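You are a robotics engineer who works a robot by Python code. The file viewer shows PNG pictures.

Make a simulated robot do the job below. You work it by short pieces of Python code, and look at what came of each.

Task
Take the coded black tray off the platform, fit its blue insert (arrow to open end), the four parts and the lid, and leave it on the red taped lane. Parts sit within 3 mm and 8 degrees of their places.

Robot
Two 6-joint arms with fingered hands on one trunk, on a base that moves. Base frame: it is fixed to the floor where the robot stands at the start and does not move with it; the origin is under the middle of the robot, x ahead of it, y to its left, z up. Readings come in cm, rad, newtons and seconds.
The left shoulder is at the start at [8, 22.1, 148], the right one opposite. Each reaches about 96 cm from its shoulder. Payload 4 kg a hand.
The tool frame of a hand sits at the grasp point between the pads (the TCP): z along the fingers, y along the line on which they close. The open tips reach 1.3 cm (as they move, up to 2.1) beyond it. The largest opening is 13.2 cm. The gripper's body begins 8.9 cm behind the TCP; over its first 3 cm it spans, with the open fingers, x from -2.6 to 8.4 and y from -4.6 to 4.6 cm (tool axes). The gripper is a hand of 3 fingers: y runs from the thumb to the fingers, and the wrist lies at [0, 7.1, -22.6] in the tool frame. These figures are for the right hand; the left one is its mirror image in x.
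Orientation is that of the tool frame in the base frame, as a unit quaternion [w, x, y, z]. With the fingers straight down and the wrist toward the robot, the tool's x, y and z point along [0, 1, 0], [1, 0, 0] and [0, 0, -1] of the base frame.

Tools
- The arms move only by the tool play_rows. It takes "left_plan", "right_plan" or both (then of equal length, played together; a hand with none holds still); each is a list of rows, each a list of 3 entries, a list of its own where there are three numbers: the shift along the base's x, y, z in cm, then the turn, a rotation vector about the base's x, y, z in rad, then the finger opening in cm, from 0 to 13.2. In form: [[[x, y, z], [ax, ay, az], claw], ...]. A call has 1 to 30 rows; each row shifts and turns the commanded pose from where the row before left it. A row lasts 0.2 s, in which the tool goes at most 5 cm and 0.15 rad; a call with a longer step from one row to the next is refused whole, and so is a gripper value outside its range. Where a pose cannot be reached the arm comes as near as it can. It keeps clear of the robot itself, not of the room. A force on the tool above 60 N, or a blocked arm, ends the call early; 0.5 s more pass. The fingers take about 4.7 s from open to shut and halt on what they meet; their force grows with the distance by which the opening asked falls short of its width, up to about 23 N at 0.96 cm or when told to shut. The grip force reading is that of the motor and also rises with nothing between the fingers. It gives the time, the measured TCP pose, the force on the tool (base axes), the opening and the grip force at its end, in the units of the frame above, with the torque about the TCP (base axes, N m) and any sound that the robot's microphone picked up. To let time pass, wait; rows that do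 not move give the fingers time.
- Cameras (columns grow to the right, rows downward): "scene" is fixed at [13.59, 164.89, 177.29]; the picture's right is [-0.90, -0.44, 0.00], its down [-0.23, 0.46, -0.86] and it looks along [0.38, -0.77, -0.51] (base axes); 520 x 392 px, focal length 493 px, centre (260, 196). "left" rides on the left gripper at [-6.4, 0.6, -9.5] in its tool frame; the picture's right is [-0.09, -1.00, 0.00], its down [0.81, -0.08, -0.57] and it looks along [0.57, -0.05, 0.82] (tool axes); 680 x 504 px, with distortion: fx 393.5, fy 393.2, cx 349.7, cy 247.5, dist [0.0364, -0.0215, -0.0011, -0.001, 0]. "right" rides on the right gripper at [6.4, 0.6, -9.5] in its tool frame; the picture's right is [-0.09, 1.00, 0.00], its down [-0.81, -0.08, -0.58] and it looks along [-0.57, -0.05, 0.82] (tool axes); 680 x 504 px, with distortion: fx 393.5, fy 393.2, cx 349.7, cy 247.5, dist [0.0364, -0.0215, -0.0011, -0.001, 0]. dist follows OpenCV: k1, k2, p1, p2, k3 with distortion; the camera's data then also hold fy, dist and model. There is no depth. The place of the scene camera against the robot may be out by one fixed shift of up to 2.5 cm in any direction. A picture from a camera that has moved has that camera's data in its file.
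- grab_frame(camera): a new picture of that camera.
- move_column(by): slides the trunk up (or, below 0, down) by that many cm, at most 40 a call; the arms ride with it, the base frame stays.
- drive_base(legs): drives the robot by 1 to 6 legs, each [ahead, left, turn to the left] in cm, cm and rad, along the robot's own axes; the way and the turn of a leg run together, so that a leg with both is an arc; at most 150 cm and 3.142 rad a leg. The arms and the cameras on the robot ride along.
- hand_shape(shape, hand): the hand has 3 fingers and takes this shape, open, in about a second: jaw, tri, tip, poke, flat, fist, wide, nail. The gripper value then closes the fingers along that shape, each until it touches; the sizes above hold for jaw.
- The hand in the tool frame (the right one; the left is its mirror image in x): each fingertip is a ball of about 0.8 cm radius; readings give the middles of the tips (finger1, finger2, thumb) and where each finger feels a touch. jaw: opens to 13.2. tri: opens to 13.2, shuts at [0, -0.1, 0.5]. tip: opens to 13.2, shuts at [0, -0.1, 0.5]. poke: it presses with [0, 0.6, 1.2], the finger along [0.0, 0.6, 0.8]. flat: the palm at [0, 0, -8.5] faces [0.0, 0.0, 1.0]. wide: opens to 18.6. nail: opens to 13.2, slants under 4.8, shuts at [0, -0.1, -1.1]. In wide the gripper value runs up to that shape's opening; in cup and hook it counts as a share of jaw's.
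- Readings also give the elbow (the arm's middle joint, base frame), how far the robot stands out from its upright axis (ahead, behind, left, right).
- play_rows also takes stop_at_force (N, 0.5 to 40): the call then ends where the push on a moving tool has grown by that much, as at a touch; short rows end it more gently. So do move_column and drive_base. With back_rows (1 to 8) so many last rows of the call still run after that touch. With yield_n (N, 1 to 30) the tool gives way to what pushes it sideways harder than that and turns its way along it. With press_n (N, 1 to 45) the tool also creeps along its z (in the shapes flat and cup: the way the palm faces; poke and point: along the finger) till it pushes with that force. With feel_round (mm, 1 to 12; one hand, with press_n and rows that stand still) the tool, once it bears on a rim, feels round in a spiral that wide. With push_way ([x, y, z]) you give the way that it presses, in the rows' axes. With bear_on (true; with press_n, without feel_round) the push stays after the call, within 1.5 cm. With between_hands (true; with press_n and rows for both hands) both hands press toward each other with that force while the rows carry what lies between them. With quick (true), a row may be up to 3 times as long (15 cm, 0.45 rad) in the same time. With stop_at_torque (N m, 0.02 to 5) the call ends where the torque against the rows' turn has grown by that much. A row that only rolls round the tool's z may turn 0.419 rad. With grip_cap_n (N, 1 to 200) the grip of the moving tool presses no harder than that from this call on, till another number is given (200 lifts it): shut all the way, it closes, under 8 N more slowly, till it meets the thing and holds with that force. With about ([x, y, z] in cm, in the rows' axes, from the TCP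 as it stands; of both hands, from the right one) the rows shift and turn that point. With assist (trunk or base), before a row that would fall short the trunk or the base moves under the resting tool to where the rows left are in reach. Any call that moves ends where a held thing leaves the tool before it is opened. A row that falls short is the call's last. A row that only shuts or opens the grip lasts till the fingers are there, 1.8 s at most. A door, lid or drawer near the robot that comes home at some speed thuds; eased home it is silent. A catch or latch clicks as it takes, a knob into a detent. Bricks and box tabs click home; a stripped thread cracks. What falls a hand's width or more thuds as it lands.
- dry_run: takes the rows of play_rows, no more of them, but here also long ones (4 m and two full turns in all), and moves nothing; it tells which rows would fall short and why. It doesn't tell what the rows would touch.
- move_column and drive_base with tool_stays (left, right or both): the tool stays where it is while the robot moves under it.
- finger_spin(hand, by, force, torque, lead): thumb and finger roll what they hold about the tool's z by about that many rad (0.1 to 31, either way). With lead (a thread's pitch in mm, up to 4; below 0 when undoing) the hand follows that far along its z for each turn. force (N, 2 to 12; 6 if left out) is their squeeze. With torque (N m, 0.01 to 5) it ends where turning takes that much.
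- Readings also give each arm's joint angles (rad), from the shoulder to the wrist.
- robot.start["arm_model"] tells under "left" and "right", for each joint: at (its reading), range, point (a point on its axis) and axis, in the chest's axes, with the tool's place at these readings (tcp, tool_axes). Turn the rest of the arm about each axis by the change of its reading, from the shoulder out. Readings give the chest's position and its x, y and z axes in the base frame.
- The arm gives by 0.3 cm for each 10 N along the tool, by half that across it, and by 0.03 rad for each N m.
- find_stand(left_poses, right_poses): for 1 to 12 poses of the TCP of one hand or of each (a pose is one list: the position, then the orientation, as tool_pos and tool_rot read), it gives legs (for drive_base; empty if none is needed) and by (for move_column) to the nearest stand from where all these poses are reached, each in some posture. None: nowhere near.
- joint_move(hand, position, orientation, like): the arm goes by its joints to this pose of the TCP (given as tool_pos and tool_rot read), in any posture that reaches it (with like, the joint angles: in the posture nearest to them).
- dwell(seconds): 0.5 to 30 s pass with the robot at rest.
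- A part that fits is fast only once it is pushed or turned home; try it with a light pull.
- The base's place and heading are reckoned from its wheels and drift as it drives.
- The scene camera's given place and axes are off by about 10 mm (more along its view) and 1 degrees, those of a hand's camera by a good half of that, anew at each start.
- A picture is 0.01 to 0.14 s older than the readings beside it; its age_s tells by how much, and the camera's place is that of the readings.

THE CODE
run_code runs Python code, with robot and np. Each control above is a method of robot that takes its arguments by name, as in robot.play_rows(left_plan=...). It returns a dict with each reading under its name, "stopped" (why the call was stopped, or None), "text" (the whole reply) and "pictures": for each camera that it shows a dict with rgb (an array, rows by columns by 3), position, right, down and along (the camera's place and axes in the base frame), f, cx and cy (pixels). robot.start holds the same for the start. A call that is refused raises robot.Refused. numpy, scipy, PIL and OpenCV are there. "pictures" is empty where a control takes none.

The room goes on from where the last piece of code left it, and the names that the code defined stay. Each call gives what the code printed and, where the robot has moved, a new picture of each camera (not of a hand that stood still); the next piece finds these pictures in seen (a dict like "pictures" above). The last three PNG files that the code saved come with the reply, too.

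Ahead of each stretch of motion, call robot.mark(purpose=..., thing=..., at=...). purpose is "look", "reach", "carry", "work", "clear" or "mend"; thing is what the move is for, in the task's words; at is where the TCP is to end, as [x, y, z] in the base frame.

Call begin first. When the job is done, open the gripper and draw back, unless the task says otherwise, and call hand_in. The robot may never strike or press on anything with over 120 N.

Request:
begin()

```text
The code runs in /workdir/runs/start0.
time_s: 0.0
left_tool_pos: [72.91, 22.16, 98.74]
left_tool_rot: [0.175, 0.685, 0.685, 0.174]
left_force: [-0.1, -0.1, -0.3]
left_moment: [0.01, 0.02, -0.02]
left_opening: 13.2
left_grasp_force: 0.1
left_shape: jaw
left_fingertips: [[-1.13, 7.34, 0.47], [1.23, 7.42, 0.49], [0.01, -7.48, 0.43]]
left_joint angles: [0.0, 0.639, 0.0, 1.1, 0.0, -1.934, 0.0]
left_elbow: [33.49, 22.26, 120.18]
right_tool_pos: [67.41, -10.88, 98.74]
right_tool_rot: [-0.001, 0.707, 0.708, 0.0]
right_force: [0.3, -0.9, -0.5]
right_moment: [0.03, 0.0, 0.0]
right_opening: 13.21
right_grasp_force: 0.1
right_shape: jaw
right_fingertips: [[1.19, 7.39, 0.47], [-1.17, 7.4, 0.59], [-0.02, -7.46, 0.44]]
right_joint angles: [-0.168, 1.07, 0.0, 0.257, 0.119, -2.012, 0.18]
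right_elbow: [42.0, -16.36, 133.32]
trunk travel left (down, up): [-73.3, 10.7]
robot x, y, heading: [0.13, -0.09, 0.001]
stands out: [80.7, 29.0, 29.3, 30.3]
chest position: [0.55, 0.07, 147.95]
chest axes: [[1.0, 0.0, -0.0039], [0.0, 1.0, -0.0003], [0.0039, 0.0003, 1.0]]
at 0 s; pictures: scene, right, left
```

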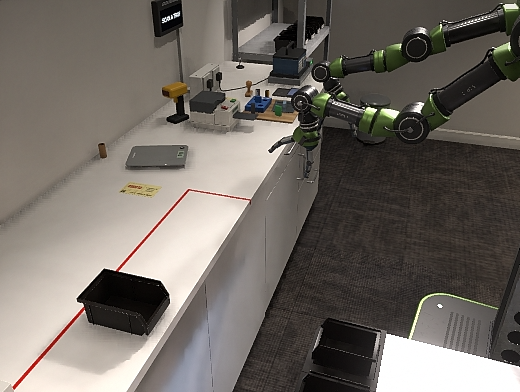

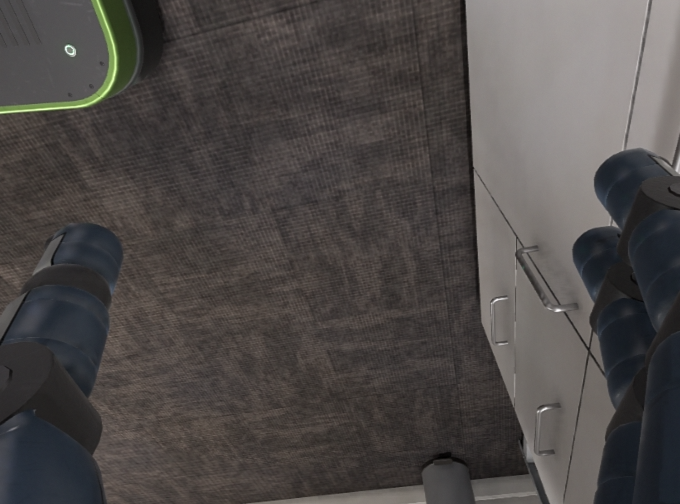

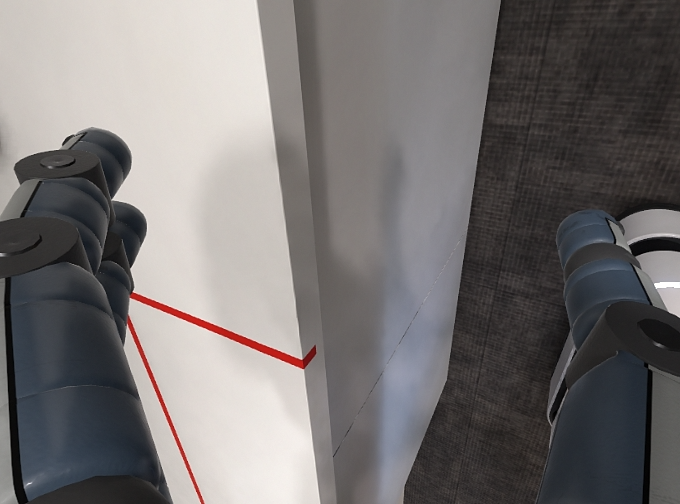

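```python
from PIL import Image
import cv2
st=robot.start
print(st.keys())
print({k:(v if k!='rgb' else v.shape) for k,v in st['pictures']['scene'].items()})
print({k:(v if k!='rgb' else v.shape) for k,v in st['pictures']['left'].items()})
print(st['arm_model'])
def crop(img,box,s,name):
    im=Image.fromarray(img).crop(box)
    im=im.resize((int(im.width*s),int(im.height*s)),Image.LANCZOS); im.save(name)
sc=st['pictures']['scene']['rgb']
crop(sc,(150,30,340,160),6,'a.png')
crop(sc,(0,0,520,392),2.5,'b.png')
crop(sc,(60,130,270,350),5,'c.png')
```

```text
dict_keys(['stopped', 'text', 'time_s', 'left_tool_pos', 'left_tool_rot', 'left_force', 'left_moment', 'left_opening', 'left_grasp_force', 'left_shape', 'left_fingertips', 'left_joint angles', 'left_elbow', 'right_tool_pos', 'right_tool_rot', 'right_force', 'right_moment', 'right_opening', 'right_grasp_force', 'right_shape', 'right_fingertips', 'right_joint angles', 'right_elbow', 'trunk travel left (down, up)', 'robot x, y, heading', 'stands out', 'chest position', 'chest axes', 'pictures', 'arm_model'])
{'position': array([ 13.59, 164.89, 177.29]), 'right': array([-0.8979, -0.4403,  0.    ]), 'down': array([-0.2265,  0.4619, -0.8575]), 'along': array([ 0.3775, -0.7699, -0.5145]), 'f': 493.1, 'cx': 260.0, 'cy': 196.0, 'age_s': 0.024, 'rgb': (392, 520, 3)}
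{'position': array([ 68.93,  15.8 , 107.28]), 'right': array([-0.8733, -0.0939, -0.478 ]), 'down': array([-0.3435,  0.8144,  0.4677]), 'along': array([ 0.3453,  0.5726, -0.7435]), 'f': 393.5, 'cx': 349.7, 'cy': 247.5, 'fy': 393.2, 'dist': array([ 0.0364, -0.0215, -0.0011, -0.001 ,  0.    ]), 'model': 'radial', 'age_s': 0.052, 'rgb': (504, 680, 3)}
{'left': {'at': [0.0, 0.63931, 0.0, 1.09973, -0.00017, -1.93435, -0.00017], 'range': [[-1.8675, 1.8675], [-1.15192, 2.16421], [0.0, 0.0], [0.03491, 2.56563], [-2.86234, 2.86234], [-2.00713, 2.00713], [-3.00197, 3.00197]], 'point': [[7.37, 22.03, 10.41], [7.42, 22.03, 0.05], [14.16, 22.04, -8.95], [32.95, 22.04, -27.68], [44.38, 22.04, -29.54], [67.29, 22.04, -25.55], [65.96, 22.04, -32.43]], 'axis': [[-0.0039, -0.0003, 1.0], [0.0, -1.0, -0.0003], [0.0, 0.0, 0.0], [0.0, -1.0, -0.0003], [-0.9852, 0.0001, -0.1714], [0.0, -1.0, -0.0004], [0.1901, -0.0004, 0.9818]], 'slides': [False, False, False, False, False, False, False], 'tcp': [72.06, 22.05, -48.71], 'tool_axes': [[0.0001, 1.0, 0.0004], [0.8743, -0.0003, 0.4855], [0.4855, 0.0003, -0.8743]]}, 'right': {'at': [-0.1672, 1.07024, 0.0, 0.25569, 0.11816, -2.01236, 0.17942], 'range': [[-1.8675, 1.8675], [-1.15192, 2.16421], [0.0, 0.0], [0.03491, 2.56563], [-2.86234, 2.86234], [-2.00713, 2.00713], [-3.00197, 3.00197]], 'point': [[7.38, -22.14, 10.4], [7.42, -22.13, 0.04], [17.17, -20.49, -5.32], [41.71, -16.35, -14.49], [51.3, -14.73, -20.79], [73.57, -10.97, -26.34], [69.1, -10.97, -31.72]], 'axis': [[0.0039, 0.0003, -1.0], [0.1665, -0.986, 0.0003], [0.0, 0.0, 0.0], [0.1665, -0.986, 0.0003], [0.9576, 0.1616, -0.2385], [0.1376, -0.9839, -0.1142], [-0.6382, 0.0001, -0.7699]], 'slides': [False, False, False, False, False, False, False], 'tcp': [66.63, -10.97, -48.94], 'tool_axes': [[-0.0001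, 1.0, 0.0003], [1.0, 0.0001, 0.006], [0.006, 0.0003, -1.0]]}}
at 0 s; pictures: a.png, b.png, c.png
```

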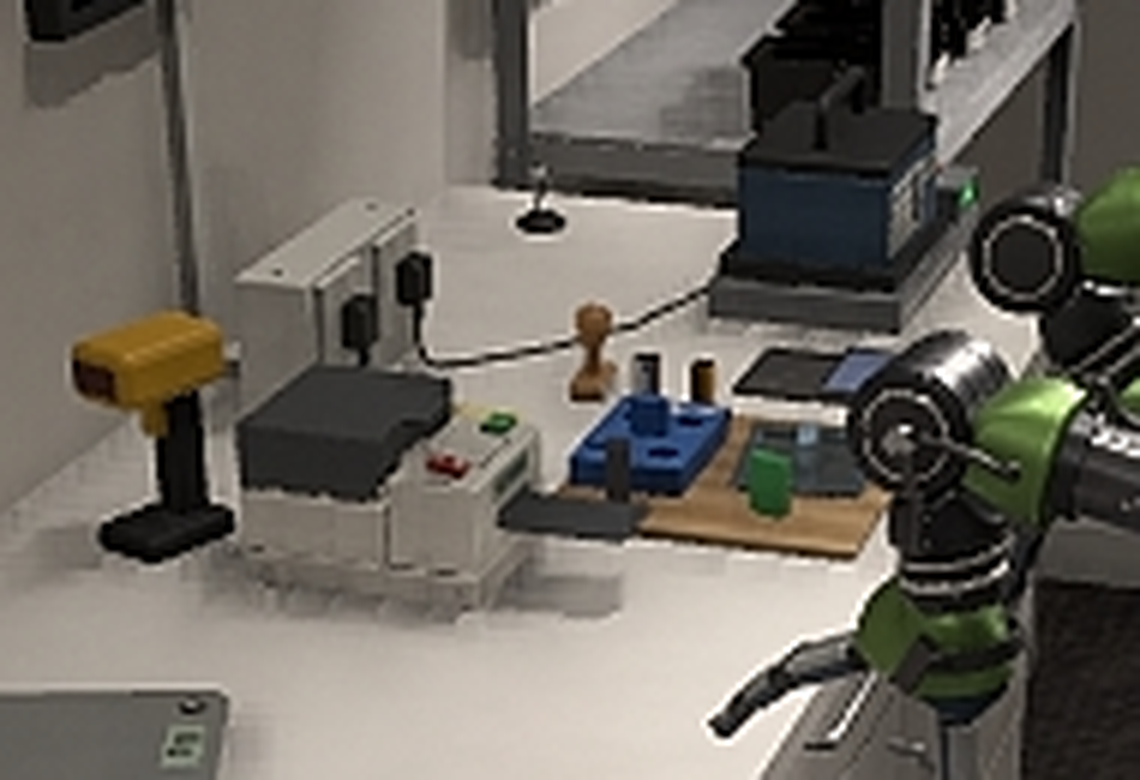

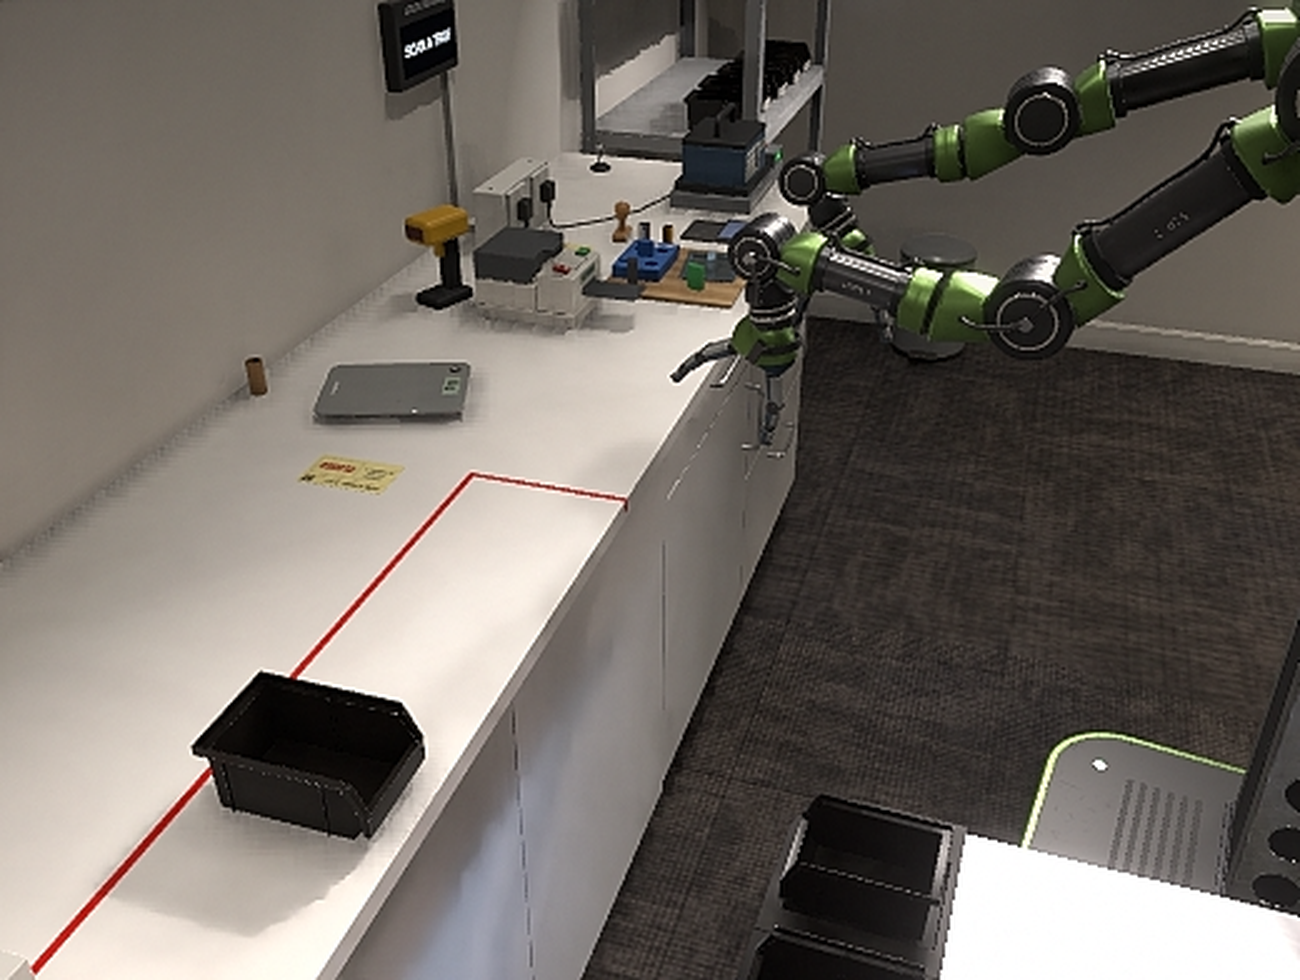

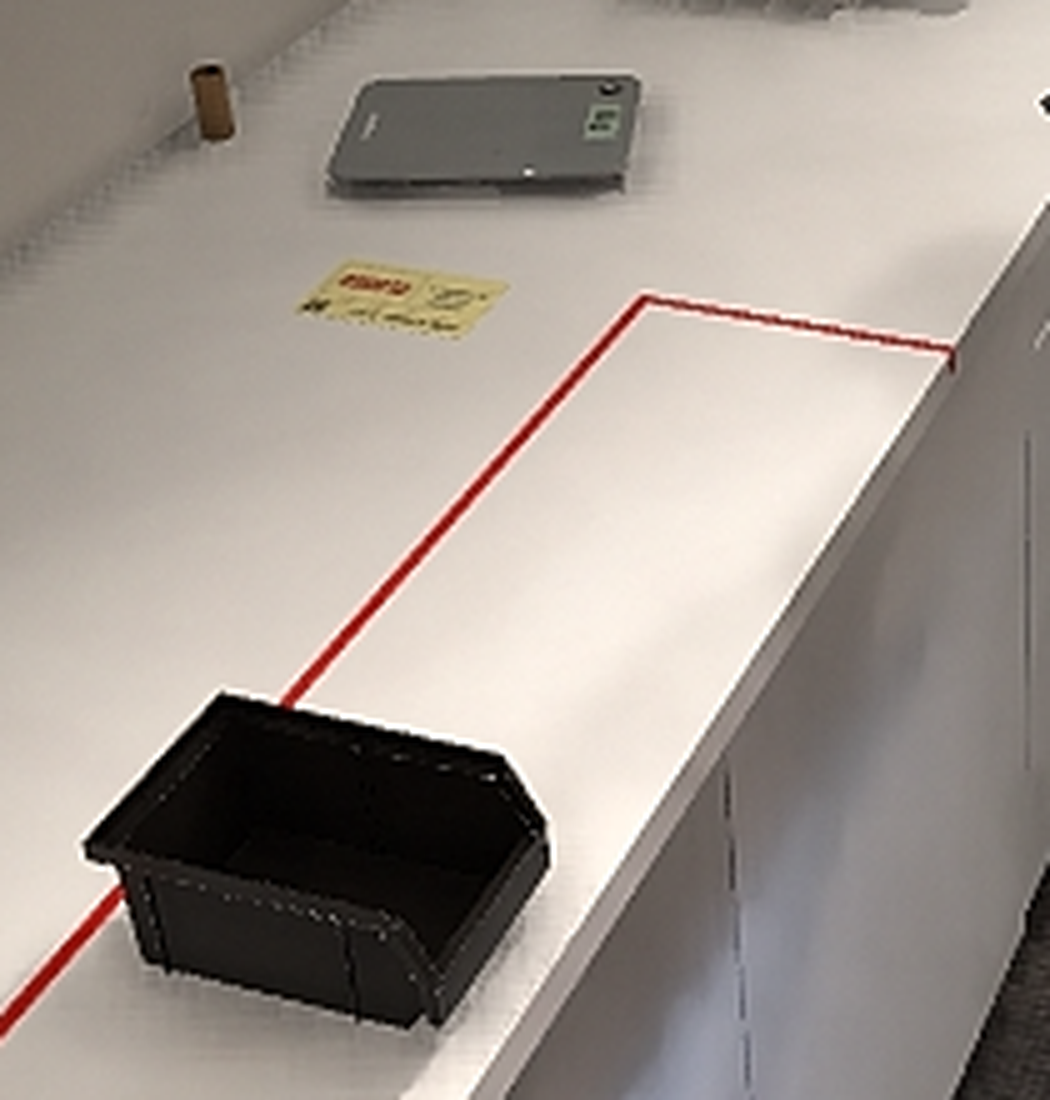

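```python
def ray(cam,u,v):
    if 'dist' in cam:
        K=np.array([[cam['f'],0,cam['cx']],[0,cam['fy'],cam['cy']],[0,0,1]])
        x,y=cv2.undistortPoints(np.array([[[u,v]]],float),K,np.array(cam['dist']))[0,0]
    else:
        x=(u-cam['cx'])/cam['f']; y=(v-cam['cy'])/cam['f']
    d=np.array(cam['along'])+x*np.array(cam['right'])+y*np.array(cam['down'])
    return np.array(cam['position']),d/np.linalg.norm(d)
def onz(cam,u,v,z):
    p,d=ray(cam,u,v); return p+d*(z-p[2])/d[2]
def proj(cam,P):
    P=np.atleast_2d(np.array(P,float))-np.array(cam['position'])
    X=np.stack([P@cam['right'],P@cam['down'],P@cam['along']],1)
    K=np.array([[cam['f'],0,cam['cx']],[0,cam.get('fy',cam['f']),cam['cy']],[0,0,1]])
    return cv2.projectPoints(X,np.zeros(3),np.zeros(3),K,np.array(cam.get('dist',np.zeros(5))))[0][:,0]
def tri(obs):
    A=np.zeros((3,3));b=np.zeros(3)
    rs=[ray(*o) for o in obs]
    for p,d in rs:
        M=np.eye(3)-np.outer(d,d);A+=M;b+=M@p
    X=np.linalg.solve(A,b)
    return X,[float(np.linalg.norm(np.cross(X-p,d))) for p,d in rs]
np.set_printoptions(precision=2,suppress=True)
S0=st['pictures']['scene'];L0=st['pictures']['left'];R0=st['pictures']['right']
print(tri([(S0,250.5,200),(L0,304,364)]))
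print(tri([(S0,188.6,189.5),(L0,119,291)]))
for z in (86,88,90):
    print(z,[onz(S0,u,v,z) for u,v in [(250.5,200),(188.6,189.5),(14,388),(130,392),(292,122),(255,112),(141,335),(88,323)]])
fr=[robot.grab_frame(camera='scene')['pictures']['scene']['rgb'].astype(float) for i in range(8)]
sca=np.mean(fr,0)
g=(255*(sca/255)**0.55).astype(np.uint8)
crop(g,(280,280,520,392),5,'a.png')
crop(g,(220,10,340,130),9,'b.png')
```

```text
(array([78.73, 39.66, 91.22]), [0.22578344236562164, 0.2257834423656119])
(array([100.52,  43.5 ,  91.36]), [0.17825043556770595, 0.1782504355677099])
86 [array([82.38, 32.25, 86.  ]), array([106.21,  35.68,  86.  ]), array([ 92.92, 125.03,  86.  ]), array([ 69.54, 114.7 ,  86.  ]), array([ 97.17, -40.44,  86.  ]), array([118.95, -44.27,  86.  ]), array([ 77.61, 100.49,  86.  ]), array([ 92.09, 103.15,  86.  ])]
88 [array([80.88, 35.15, 88.  ]), array([104.18,  38.51,  88.  ]), array([ 91.18, 125.91,  88.  ]), array([ 68.31, 115.8 ,  88.  ]), array([ 95.34, -35.95,  88.  ]), array([116.64, -39.69,  88.  ]), array([ 76.21, 101.9 ,  88.  ]), array([ 90.37, 104.5 ,  88.  ])]
90 [array([79.37, 38.06, 90.  ]), array([102.15,  41.34,  90.  ]), array([ 89.45, 126.78,  90.  ]), array([ 67.08, 116.9 ,  90.  ]), array([ 93.51, -31.45,  90.  ]), array([114.33, -35.11,  90.  ]), array([ 74.81, 103.32,  90.  ]), array([ 88.65, 105.85,  90.  ])]
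at 0 s; pictures: a.png, b.png
```

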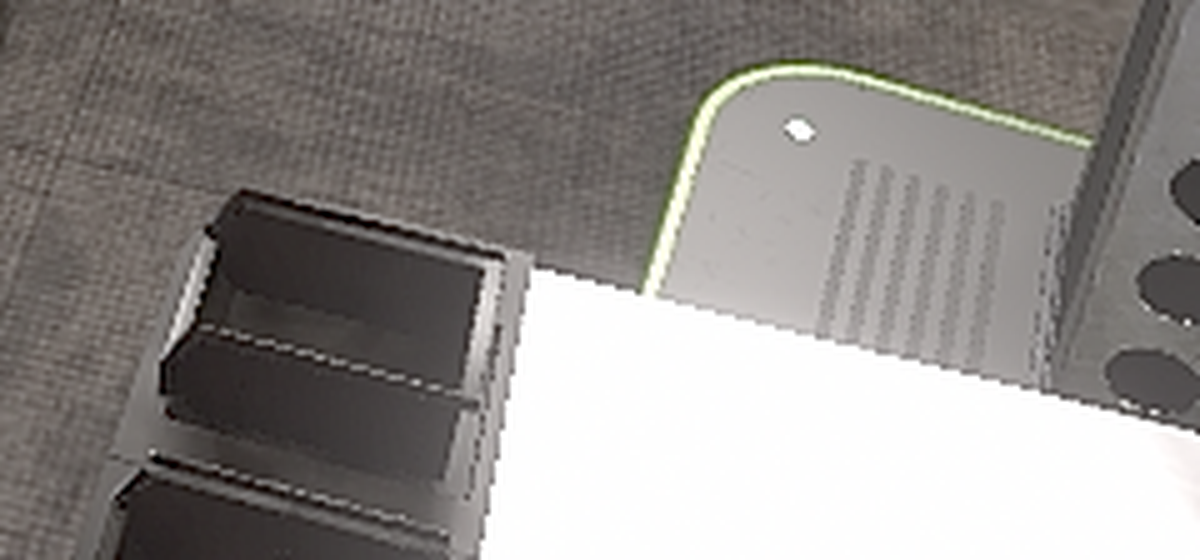

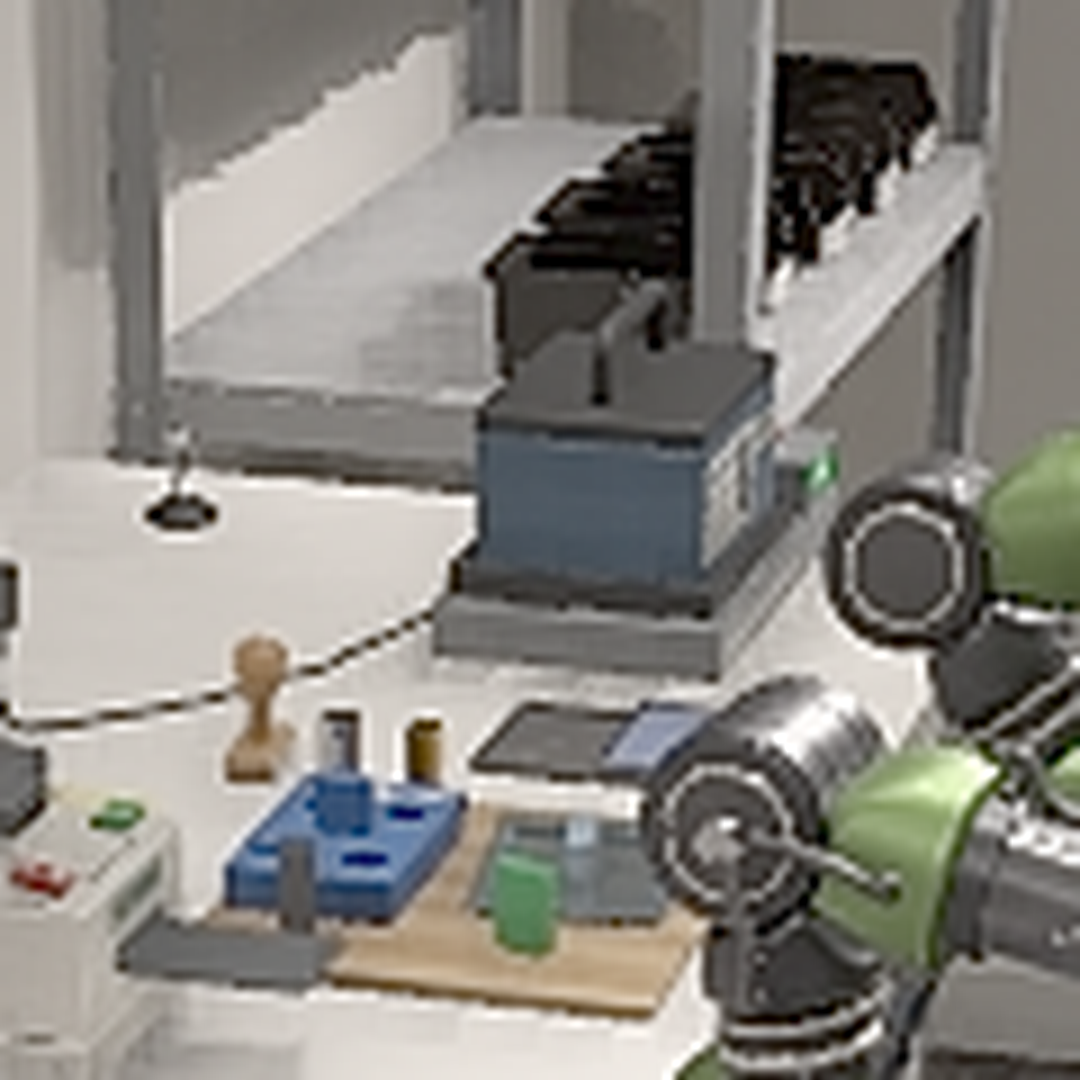

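```python
for z in (91.2,):
    print([onz(S0,u,v,z) for u,v in [(130,392),(292,122),(255,112),(142,336),(87,322)]])
for z in (97,98.5,100):
    print(z,[onz(S0,u,v,z) for u,v in [(76.6,300),(104,268.6),(161,281),(137,313)]])
for z in (60,70,80,90,100,110):
    print(z,[onz(S0,u,v,z) for u,v in [(328.5,318),(381,331),(376,361),(319,345),(386,333),(520,366),(376,392)]])
print([onz(S0,u,v,z) for u,v,z in [(430,294,30),(411,335,30)]])
crop(g,(60,250,190,350),9,'a.png')
crop(g,(290,305,400,392),10,'b.png')
crop(sca.astype(np.uint8),(140,0,200,50),14,'c.png')
```

```text
[array([ 66.35, 117.56,  91.2 ]), array([ 92.41, -28.75,  91.2 ]), array([112.94, -32.36,  91.2 ]), array([ 73.57, 104.31,  91.2 ]), array([ 88.07, 106.52,  91.2 ])]
97 [array([ 90.22, 106.15,  97.  ]), array([92.31, 94.39, 97.  ]), array([76.47, 91.93, 97.  ]), array([ 74.84, 103.33,  97.  ])]
98.5 [array([ 88.79, 107.25,  98.5 ]), array([90.84, 95.71, 98.5 ]), array([75.3 , 93.29, 98.5 ]), array([ 73.7 , 104.48,  98.5 ])]
100 [array([ 87.36, 108.35, 100.  ]), array([ 89.37,  97.03, 100.  ]), array([ 74.12,  94.65, 100.  ]), array([ 72.55, 105.63, 100.  ])]
60 [array([45.34, 49.19, 60.  ]), array([28.49, 47.25, 60.  ]), array([26.83, 59.68, 60.  ]), array([44.16, 61.34, 60.  ]), array([26.86, 47.39, 60.  ]), array([-11.61,  42.87,  60.  ]), array([24.04, 70.29, 60.  ])]
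70 [array([42.64, 59.06, 70.  ]), array([27.22, 57.28, 70.  ]), array([25.7 , 68.65, 70.  ]), array([41.55, 70.17, 70.  ]), array([25.72, 57.41, 70.  ]), array([-9.46, 53.27, 70.  ]), array([23.15, 78.35, 70.  ])]
80 [array([39.93, 68.92, 80.  ]), array([25.95, 67.31, 80.  ]), array([24.57, 77.62, 80.  ]), array([38.95, 78.99, 80.  ]), array([24.59, 67.43, 80.  ]), array([-7.31, 63.67, 80.  ]), array([22.26, 86.42, 80.  ])]
90 [array([37.22, 78.79, 90.  ]), array([24.68, 77.34, 90.  ]), array([23.44, 86.59, 90.  ]), array([36.34, 87.82, 90.  ]), array([23.46, 77.45, 90.  ]), array([-5.16, 74.08, 90.  ]), array([21.37, 94.49, 90.  ])]
100 [array([ 34.51,  88.65, 100.  ]), array([ 23.41,  87.37, 100.  ]), array([ 22.32,  95.56, 100.  ]), array([ 33.73,  96.65, 100.  ]), array([ 22.33,  87.46, 100.  ]), array([ -3.01,  84.48, 100.  ]), array([ 20.48, 102.55, 100.  ])]
110 [array([ 31.81,  98.51, 110.  ]), array([ 22.14,  97.4 , 110.  ]), array([ 21.19, 104.53, 110.  ]), array([ 31.13, 105.48, 110.  ]), array([ 21.2 ,  97.48, 110.  ]), array([ -0.86,  94.89, 110.  ]), array([ 19.59, 110.62, 110.  ])]
[array([ 18.52, -13.58,  30.  ]), array([21.13, 14.03, 30.  ])]
at 0 s; pictures: a.png, b.png, c.png
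```

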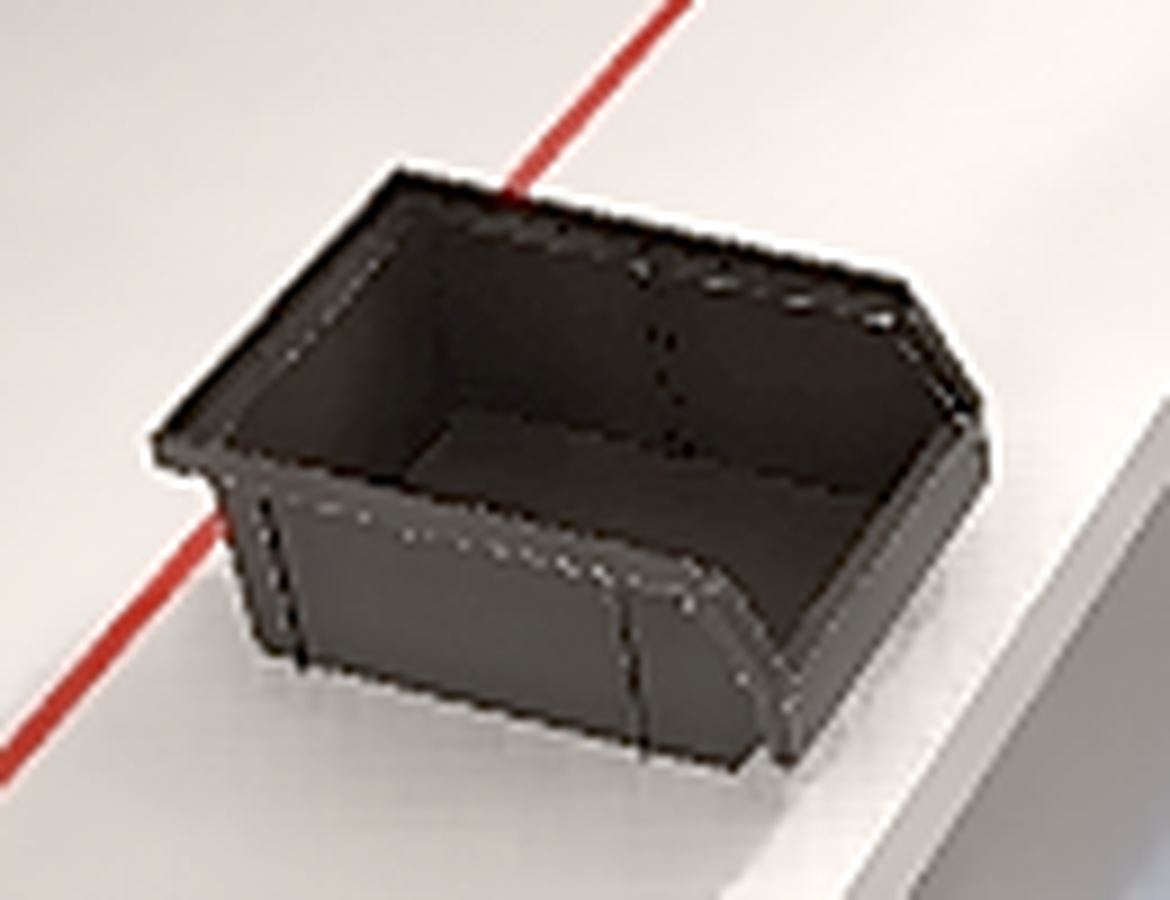

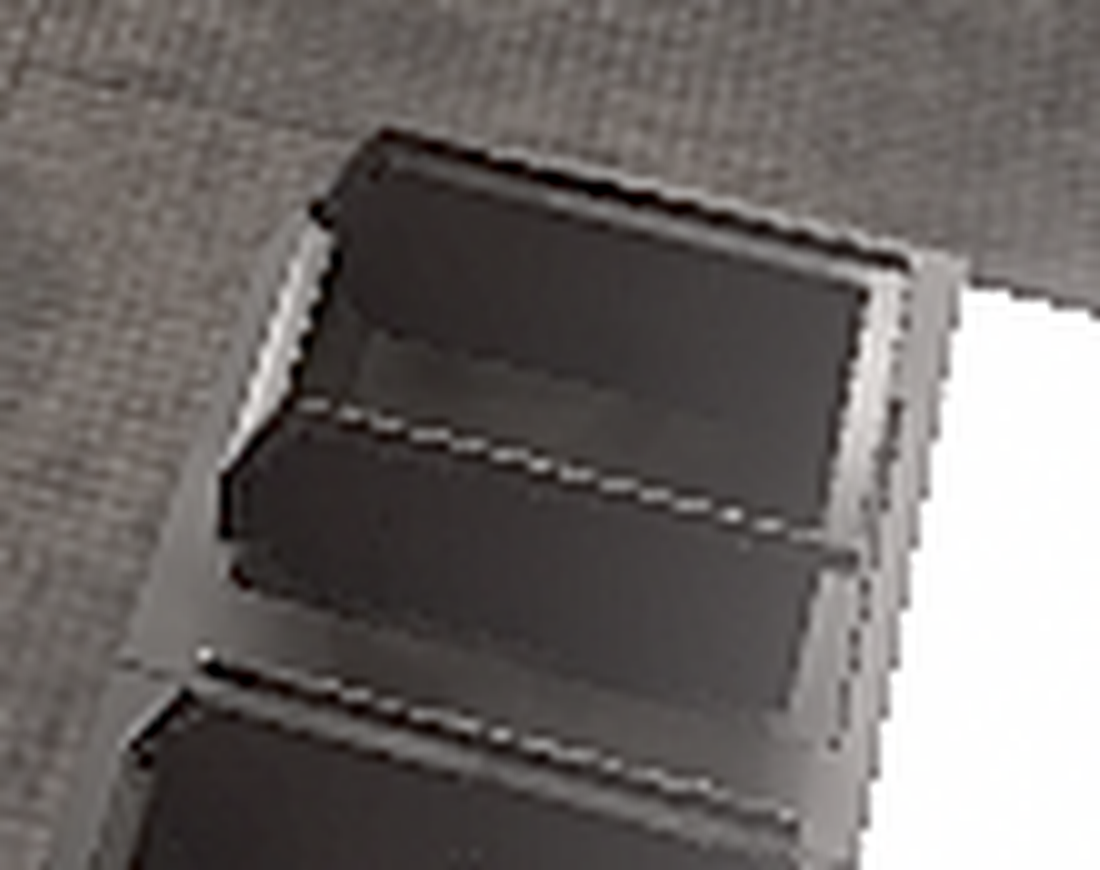

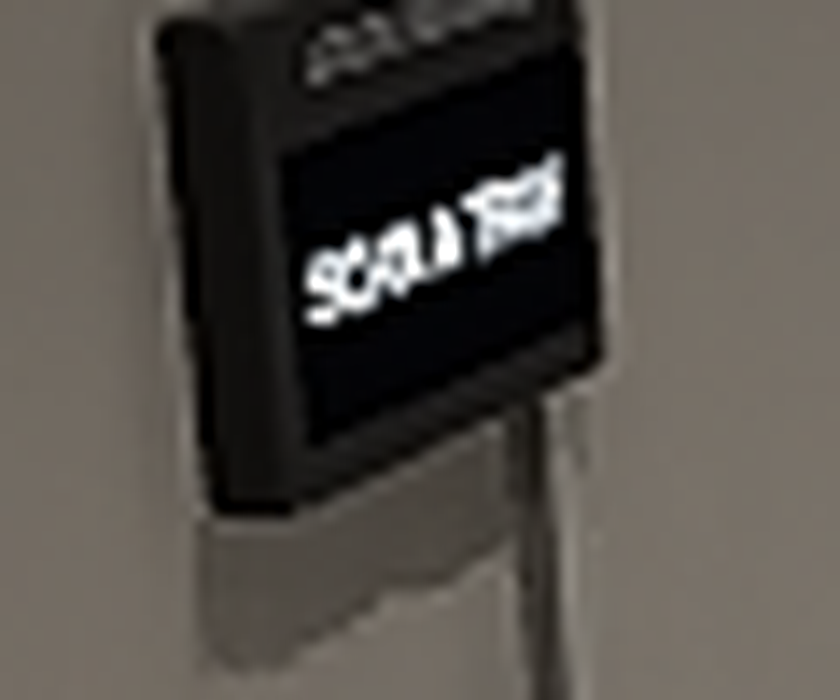

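```python
from scipy.spatial.transform import Rotation as Rot
from scipy.optimize import least_squares
AM=st['arm_model']
def q2R(q): return Rot.from_quat([q[1],q[2],q[3],q[0]]).as_matrix()
def R2q(R):
    q=Rot.from_matrix(R).as_quat(); return [float(q[3]),float(q[0]),float(q[1]),float(q[2])]
def rv(v): return cv2.Rodrigues(np.array(v,float))[0]
def lg(R): return Rot.from_matrix(R).as_rotvec()
def Rz(d): return rv([0,0,np.radians(d)])
def Ry(d): return rv([0,np.radians(d),0])
def Rx(d): return rv([np.radians(d),0,0])
def fk(h,q,pts=False):
    m=AM[h];R=np.eye(3);t=np.zeros(3);P=[]
    for i in range(7):
        p=np.array(m['point'][i]);P.append(R@p+t)
        if i==2: continue
        a=np.array(m['axis'][i]);a=a/np.linalg.norm(a)
        Ri=rv(a*(q[i]-m['at'][i]));ti=p-Ri@p
        t=R@ti+t;R=R@Ri
    T=np.array(m['tool_axes']).T;u,_,vt=np.linalg.svd(T);T=u@vt
    if pts: return np.array(P+[R@np.array(m['tcp'])+t])
    return R@np.array(m['tcp'])+t,R@T
IDX=[0,1,3,4,5,6]
def ik(h,p,R,chest,q0):
    cp,cR=chest
    pl=cR.T@(np.array(p)-cp);Rl=cR.T@R
    rg=np.array(AM[h]['range'])[IDX]
    def full(x):
        q=np.zeros(7);q[IDX]=x;return q
    def f(x):
        a,b=fk(h,full(x));return np.r_[a-pl,30*cv2.Rodrigues(b@Rl.T)[0].ravel()]
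    s=least_squares(f,np.clip(np.array(q0)[IDX],rg[:,0]+1e-3,rg[:,1]-1e-3),bounds=(rg[:,0],rg[:,1]),max_nfev=60)
    return full(s.x),float(np.linalg.norm(s.fun)),float(np.min(np.minimum(s.x-rg[:,0],rg[:,1]-s.x)))
def chest_of(r): return np.array(r['chest position']),np.array(r['chest axes']).T
def Rdown(yaw): # tool y points at heading yaw (deg), z down
    return Rz(yaw)@np.array([[0,1,0],[1,0,0],[0,0,-1.]])
ch=chest_of(st)
print(ik('left',st['left_tool_pos'],q2R(st['left_tool_rot']),ch,st['left_joint angles']))
# reach map for vertical tool: distance from shoulder vs. depth, by yaw
for yaw in (0,45,90,135,165):
    print('yaw',yaw)
    for dz in (-25,-35,-45,-55,-65,-75):
        row=[]
        for d in (30,40,50,60,70,80):
            best=min([ik('left',[8+d,22,148+dz],Rdown(yaw),ch,[0,.6,0,1.1,0,-1.5,s]) for s in (np.radians(yaw),)],key=lambda a:a[1])
            row.append('%5.2f'%best[2] if best[1]<0.1 else '  -  ')
        print(dz,' '.join(row))
```

```text
(array([ 0.  ,  0.66,  0.  ,  1.06,  0.  , -1.92, -0.  ]), 2.5028076877872086e-11, 0.0892947453922226)
yaw 0
-25   -     -     -     -     -     -  
-35   -     -     -     -     -     -  
-45   -     -     -     -     -     -  
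-55   -     -     -     -     -     -  
-65   -     -    0.09   -     -     -  
-75  0.09  0.24   -     -     -     -  
yaw 45
-25   -     -     -     -     -     -  
-35   -     -     -     -     -     -  
-45   -     -     -     -     -     -  
-55   -     -     -     -     -     -  
-65   -     -    0.16   -     -     -  
-75  0.21  0.32   -     -     -     -  
yaw 90
-25   -     -     -     -    0.14   -  
-35   -     -     -    0.00  0.32   -  
-45   -     -    0.03  0.18   -     -  
-55  0.09  0.14  0.23  0.40   -     -  
-65  0.31  0.36  0.46   -     -     -  
-75  0.55  0.62   -     -     -     -  
yaw 135
-25   -     -     -    0.17  0.41   -  
-35  0.02  0.09  0.20  0.35  0.57   -  
-45  0.19  0.36  0.43  0.56  0.77   -  
-55  0.43  0.61  0.67  0.79   -     -  
-65  0.72  0.86  0.92  0.70   -     -  
-75  0.91  1.11  0.74   -     -     -  
yaw 165
-25   -     -    0.02  0.06  0.10   -  
-35   -    0.06  0.07  0.10  0.14   -  
-45  0.14  0.13  0.13  0.14  0.19   -  
-55  0.23  0.19  0.19  0.20  0.29   -  
-65  0.31  0.27  0.27  0.31   -     -  
-75  0.46  0.41  0.44   -     -     -
at 0 s; pictures: none, as the robot has not moved
```

```python
def now(): return robot.grab_frame(camera='scene')
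def pose(h,r=None):
    r=r or now(); return np.array(r[h+'_tool_pos'],float),q2R(r[h+'_tool_rot']),float(r[h+'_opening'])
def dense(start,wps,blend=0.5,n=400):
    W=[start]+list(wps)
    L=np.array([max(np.linalg.norm(np.array(b[0])-a[0])/5,np.linalg.norm(lg(b[1]@a[1].T))/0.15,1e-3) for a,b in zip(W,W[1:])])
    c=np.r_[0,np.cumsum(L)]
    def lin(s):
        i=min(max(np.searchsorted(c,s,'right')-1,0),len(L)-1);t=(s-c[i])/L[i];return mix(W[i],W[i+1],t)
    def at(s):
        for i in range(1,len(L)):
            b=blend*min(L[i-1],L[i])
            if abs(s-c[i])<b:
                t=(s-c[i]+b)/(2*b);return mix(mix(lin(c[i]-b),W[i],t),mix(W[i],lin(c[i]+b),t),t)
        return lin(s)
    return at,c[-1]
def mix(a,b,t): return (np.array(a[0])*(1-t)+np.array(b[0])*t, rv(t*lg(b[1]@a[1].T))@a[1], a[2]*(1-t)+b[2]*t)
def prof(n):
    k=np.arange(n)+0.5;v=np.minimum(1,np.minimum(k,n-k)/2.5);return np.r_[0,np.cumsum(v)]/v.sum()
def plan(left=None,right=None,speed=0.85,blend=0.5,nmin=2,r=None,grip={}):
    r=r or now();P={}
    for h,w in (('left',left),('right',right)):
        if w:
            s=list(pose(h,r)); s[2]=GR[h]
            ww=[];prev=s
            for x in w:
                x=(np.array(x[0],float),prev[1] if x[1] is None else x[1],prev[2] if len(x)<3 or x[2] is None else x[2]);ww.append(x);prev=x
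            P[h]=dense(tuple(s),ww,blend)
    Lm=max(p[1] for p in P.values());n=nmin
    while np.diff(prof(n)).max()*Lm>speed: n+=1
    out={};poses={}
    for h,(at,L) in P.items():
        ps=[at(s*L) for s in prof(n)];poses[h]=ps
        out[h+'_plan']=[[(b[0]-a[0]).tolist(),lg(b[1]@a[1].T).tolist(),float(round(b[2],3))] for a,b in zip(ps,ps[1:])]
    return out,poses
GR={'left':13.2,'right':13.2}
def check(poses,r=None,step=2):
    r=r or now()
    for h,ps in poses.items():
        q=r[h+'_joint angles'];o=[]
        for p in ps[::step]+[ps[-1]]:
            q,e,m=ik(h,p[0],p[1],chest_of(r),q);o.append('%.2f'%m if e<0.1 else 'X%.1f'%e)
        print(h,len(ps)-1,'rows; margins',' '.join(o),'q',q)
def show(r,hs=('left','right')):
    print('t',r['time_s'],'stopped',r['stopped'],'base',r['robot x, y, heading'],'chest',r['chest position'])
    for h in hs:
        R=q2R(r[h+'_tool_rot'])
        print(' ',h,r[h+'_tool_pos'],'yaw %.1f'%np.degrees(np.arctan2(R[1,1],R[0,1])),'z',np.round(R[:,2],3).tolist(),'F',r[h+'_force'],'M',r[h+'_moment'],'open',r[h+'_opening'],'gf',r[h+'_grasp_force'])
    for k in r:
        if k not in st and k!='pictures': print('  ',k,r[k])
def run(out,**kw):
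    n=len(next(iter(out.values())))
    for i in range(0,n,30):
        r=robot.play_rows(**{k:v[i:i+30] for k,v in out.items()},**kw)
        for k,v in out.items(): GR[k[:-5]]=v[min(i+30,n)-1][2]
        if r['stopped']: break
    show(r,[k[:-5] for k in out]);return r
def camat(h,p,R):
    s=-1 if h=='left' else 1
    c=dict(st['pictures'][h]);p0,R0,_=pose(h,st)
    c['position']=np.array(p)+R@R0.T@(c['position']-p0)
    for k in ('right','down','along'): c[k]=R@R0.T@c[k]
    return c
pl,Rl,_=pose('left');pr,Rr,_=pose('right')
RL1=Rz(28)@Ry(-6)@Rl;PL1=[62,54,106]
RR1=Ry(-22)@Rdown(80);PR1=[72,-24,120]
o,ps=plan(left=[(PL1,RL1)],right=[(PR1,RR1)]);check(ps)
print(proj(camat('left',PL1,RL1),[[42,65,73],[40,80,73],[37,95,73],[35,110,73],[25,65,77],[20,110,77]]))
print(proj(camat('right',PR1,RR1),[[92,-29,92],[113,-32,92],[96,-55,92],[116,-55,92],[90,10,92]]))
print(robot.dry_run(**o)['text'])
```

```text
Traceback (most recent call last):
  File "code5", line 65, in <module>
    pl,Rl,_=pose('left');pr,Rr,_=pose('right')
            ~~~~^^^^^^^^
  File "code5", line 4, in pose
    r=r or now(); return np.array(r[h+'_tool_pos'],float),q2R(r[h+'_tool_rot']),float(r[h+'_opening'])
                                  ~^^^^^^^^^^^^^^^
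KeyError: 'left_tool_pos'
at 0 s; pictures: none, as the robot has not moved
```

```python
print(robot.grab_frame(camera='scene').keys())
LAST=dict(st)
def now(): return LAST
def upd(r):
    LAST.update({k:v for k,v in r.items() if k!='pictures'});return r
def run(out,**kw):
    n=len(next(iter(out.values())))
    for i in range(0,n,30):
        r=upd(robot.play_rows(**{k:v[i:i+30] for k,v in out.items()},**kw))
        for k,v in out.items(): GR[k[:-5]]=v[min(i+30,n)-1][2]
        if r['stopped']: break
    try: show(r,[k[:-5] for k in out])
    except Exception as e: print(r['text'])
    return r
pl,Rl,_=pose('left');pr,Rr,_=pose('right')
RL1=Rz(28)@Ry(-6)@Rl;PL1=[62,54,106]
RR1=Ry(-22)@Rdown(80);PR1=[72,-24,120]
o,ps=plan(left=[(PL1,RL1)],right=[(PR1,RR1)]);check(ps)
print(proj(camat('left',PL1,RL1),[[42,65,73],[40,80,73],[37,95,73],[35,110,73],[25,65,77],[20,110,77]]))
print(proj(camat('right',PR1,RR1),[[92,-29,92],[113,-32,92],[96,-55,92],[116,-55,92],[90,10,92]]))
print(robot.dry_run(**o)['text'])
```

```text
dict_keys(['stopped', 'text', 'taken', 'pictures'])
left 14 rows; margins 0.09 0.06 0.01 X0.8 X1.5 X1.9 X2.0 X2.0 X2.0 q [ 0.54  0.54  0.    1.41 -0.   -2.01 -0.05]
right 14 rows; margins X0.4 0.00 X1.7 X3.7 X6.0 X8.3 X10.7 X11.6 X11.6 q [-0.1   1.46  0.    0.03 -0.71 -1.61 -1.15]
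[[617.73 307.42]
 [517.9  369.29]
 [457.14 415.19]
 [410.1  443.65]
 [753.26 470.55]
 [461.39 532.53]]
[[325.78 140.57]
 [347.36 244.96]
 [141.5  215.1 ]
 [221.95 283.44]
 [728.33  12.02]]
left hand would fall short: row 5, 6, 7, 8, 10, 12 (row 5: joint 5 at its end (1 is at the shoulder); short by 1.1 cm and 0.017 rad; the last pose is in reach with the trunk moved by 5.0 cm; with assist the robot looks for a place from which the rows are in reach)
right hand would fall short: row 2, 3, 4, 5, 6, 7, 8, 9, 10, 11, 12, 13 (row 2: joint 3 at its end (1 is at the shoulder); short by 0.7 cm and 0.035 rad; another posture of the arm reaches the last pose; with assist the robot looks for a place from which the rows are in reach)
left fingertips at the last pose, as now bent (base frame): [[68.0, 55.8, 109.9], [66.9, 57.9, 109.9], [56.6, 51.1, 101.5]]
right fingertips at the last pose, as now bent (base frame): [[71.9, -16.6, 119.6], [74.1, -17.0, 120.5], [70.5, -31.5, 119.1]]
at 0 s; pictures: scene
```

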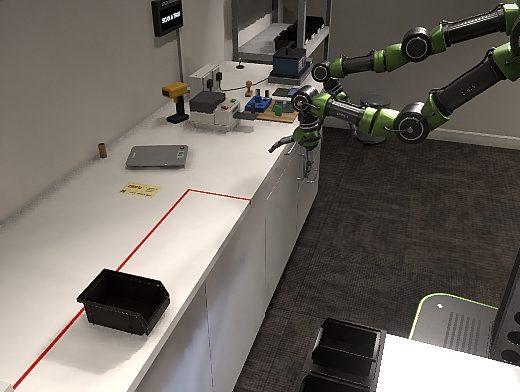

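```python
RL1=Rz(36)@Ry(-14)@Rl;PL1=[62,56,106]
RR1=Ry(-25)@Rdown(80);PR1=[76,-22,120]
o,ps=plan(left=[(PL1,RL1)],right=[([70,-13,103],Ry(-22)@Rdown(12)),(PR1,RR1)]);check(ps,step=1)
print(proj(camat('left',PL1,RL1),[[42,65,73],[40,80,73],[37,95,73],[35,110,73],[25,65,77],[20,110,77]]))
print(proj(camat('right',PR1,RR1),[[92,-29,92],[113,-32,92],[96,-55,92],[116,-55,92],[90,10,92]]))
print(robot.dry_run(**o)['text'])
```

```text
left 16 rows; margins 0.09 0.08 0.07 0.05 0.03 0.02 0.02 0.01 0.01 0.01 0.01 0.02 0.03 0.03 0.04 0.05 0.05 0.05 q [ 0.55  0.49  0.    1.51 -0.   -1.95  0.08]
right 16 rows; margins X0.4 0.03 X0.9 X2.4 X3.4 X3.8 X4.0 X4.2 X4.1 X3.8 X3.1 X2.0 X0.7 0.03 0.08 0.12 0.13 0.13 q [-0.12  0.81  0.    1.37 -0.76 -1.87 -1.47]
[[650.17 331.15]
 [527.03 373.2 ]
 [454.45 405.13]
 [401.84 422.26]
 [755.71 522.94]
 [436.28 515.27]]
[[290.17  99.94]
 [323.74 217.96]
 [ 96.18 185.28]
 [194.09 259.95]
 [729.89 -50.77]]
right hand would fall short: row 2, 3, 4, 5, 6, 9, 10, 11, 12, 13, 14, 16 (row 2: joint 3 at its end (1 is at the shoulder); short by 0.9 cm and 0.07 rad; another posture of the arm reaches the last pose; with assist the robot looks for a place from which the rows are in reach)
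left fingertips at the last pose, as now bent (base frame): [[67.2, 58.4, 110.7], [65.8, 60.3, 110.7], [57.6, 52.9, 100.6]]
right fingertips at the last pose, as now bent (base frame): [[75.8, -14.6, 119.6], [78.0, -15.1, 120.6], [74.5, -29.5, 119.1]]
at 0 s; pictures: scene
```

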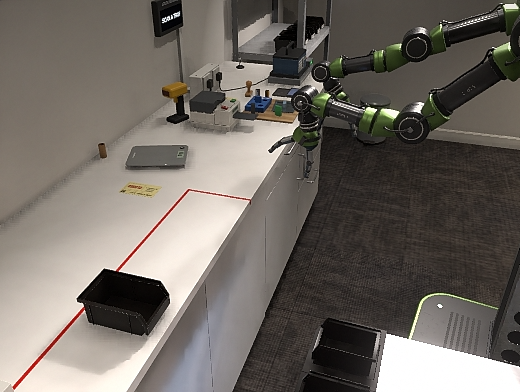

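```python
def wfk(h,q,r=None):
    cp,cR=chest_of(r or now());p,R=fk(h,q);return cp+cR@p,cR@R
def jway(h,p,R,g=None,n=12,q1=None):
    r=now();q0=np.array(r[h+'_joint angles'])
    q1,e,m=ik(h,p,R,chest_of(r),q0 if q1 is None else q1);print('jway',q1,round(e,2),round(m,2))
    p0,R0,_=pose(h);a,b=wfk(h,q0);dp=p0-a;dR=lg(R0@b.T)
    W=[]
    for t in np.linspace(0,1,n+1)[1:]:
        a,b=wfk(h,q0+(q1-q0)*t);W.append((a+dp*(1-t),rv(dR*(1-t))@b,None if g is None else GR[h]+(g-GR[h])*t))
    return W
RR1=Ry(-30)@Rdown(85);PR1=[80,-22,118]
W=jway('right',PR1,RR1,q1=[-0.12,0.81,0,1.37,-0.76,-1.87,-1.47])
print(np.array([w[0] for w in W]))
RL1=Rz(38)@Ry(-16)@Rl;PL1=[62,57,106]
o,ps=plan(left=[(PL1,RL1)],right=W);check(ps,step=1)
print(robot.dry_run(**o)['text'])
```

```text
jway [-0.12  0.81  0.    1.26 -0.75 -1.67 -1.41] 0.0 0.33
[[ 70.   -11.22  99.44]
 [ 72.35 -11.62 100.41]
 [ 74.44 -12.09 101.63]
 [ 76.23 -12.65 103.04]
 [ 77.73 -13.32 104.61]
 [ 78.93 -14.1  106.3 ]
 [ 79.83 -15.03 108.09]
 [ 80.44 -16.1  109.95]
 [ 80.76 -17.34 111.87]
 [ 80.79 -18.73 113.85]
 [ 80.54 -20.29 115.9 ]
 [ 80.   -22.   118.  ]]
left 16 rows; margins 0.09 0.08 0.07 0.05 0.04 0.03 0.03 0.03 0.03 0.03 0.04 0.04 0.06 0.07 0.08 0.09 0.10 0.10 q [ 0.56  0.48  0.    1.51 -0.01 -1.91  0.1 ]
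right 16 rows; margins X0.4 X0.3 X0.3 X0.1 0.11 0.11 0.13 0.15 0.17 0.19 0.21 0.23 0.26 0.29 0.31 0.33 0.33 0.33 q [-0.12  0.81  0.    1.26 -0.75 -1.67 -1.41]
every row is in reach
left fingertips at the last pose, as now bent (base frame): [[67.0, 59.4, 110.9], [65.5, 61.3, 110.9], [57.8, 53.8, 100.5]]
right fingertips at the last pose, as now bent (base frame): [[79.3, -14.7, 117.3], [81.4, -14.9, 118.5], [79.2, -29.6, 117.3]]
at 0 s; pictures: scene
```

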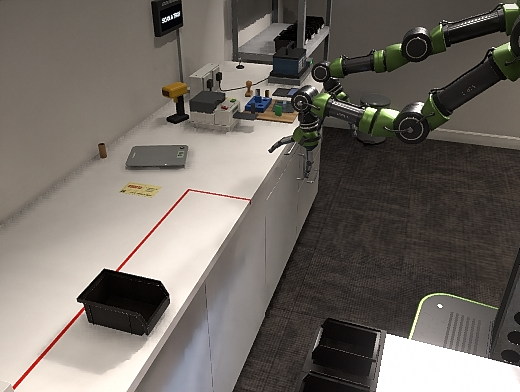

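```python
robot.mark(purpose='reach',thing='coded black tray',at=PL1)
r=run(o)
print(r['text'])
```

```text
t 4.5 stopped None base [0.13, -0.09, 0.001] chest [0.48, 0.24, 148.0]
  left [61.76, 56.77, 105.86] yaw 38.1 z [0.552, 0.433, -0.712] F [0.6, -0.1, 0.5] M [-0.02, 0.02, 0.02] open 13.2 gf 0.0
  right [79.59, -22.14, 118.09] yaw 85.5 z [0.503, -0.003, -0.864] F [0.2, -0.9, 0.3] M [0.01, 0.03, -0.02] open 13.21 gf 0.1
   left joints allow a turn about the tool's z of [2.967, -2.793]
   right joints allow a turn about the tool's z of [0.524, -1.571]
time_s: 4.5
left_tool_pos: [61.76, 56.77, 105.86]
left_tool_rot: [0.166, 0.405, 0.832, 0.341]
left_force: [0.6, -0.1, 0.5]
left_moment: [-0.02, 0.02, 0.02]
left_opening: 13.2
left_grasp_force: 0.0
left_shape: jaw
left_fingertips: [[-1.13, 7.34, 0.47], [1.23, 7.42, 0.49], [0.01, -7.48, 0.43]]
left_joint angles: [0.555, 0.464, 0.0, 1.541, -0.009, -1.923, 0.106]
left_elbow: [25.09, 32.52, 116.23]
right_tool_pos: [79.59, -22.14, 118.09]
right_tool_rot: [0.26, 0.043, 0.964, 0.01]
right_force: [0.2, -0.9, 0.3]
right_moment: [0.01, 0.03, -0.02]
right_opening: 13.21
right_grasp_force: 0.1
right_shape: jaw
right_fingertips: [[1.19, 7.39, 0.47], [-1.17, 7.4, 0.59], [-0.02, -7.46, 0.44]]
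right_joint angles: [-0.113, 0.785, 0.0, 1.311, -0.749, -1.688, -1.428]
right_elbow: [36.99, -18.95, 124.14]
left joints allow a turn about the tool's z of: [2.967, -2.793]
right joints allow a turn about the tool's z of: [0.524, -1.571]
trunk travel left (down, up): [-73.3, 10.7]
robot x, y, heading: [0.13, -0.09, 0.001]
stands out: [82.5, 29.0, 62.4, 30.9]
chest position: [0.48, 0.24, 148.0]
chest axes: [[1.0, 0.0, -0.0034], [0.0, 1.0, -0.0009], [0.0034, 0.0009, 1.0]]
at 4 s; pictures: scene, right, left
```

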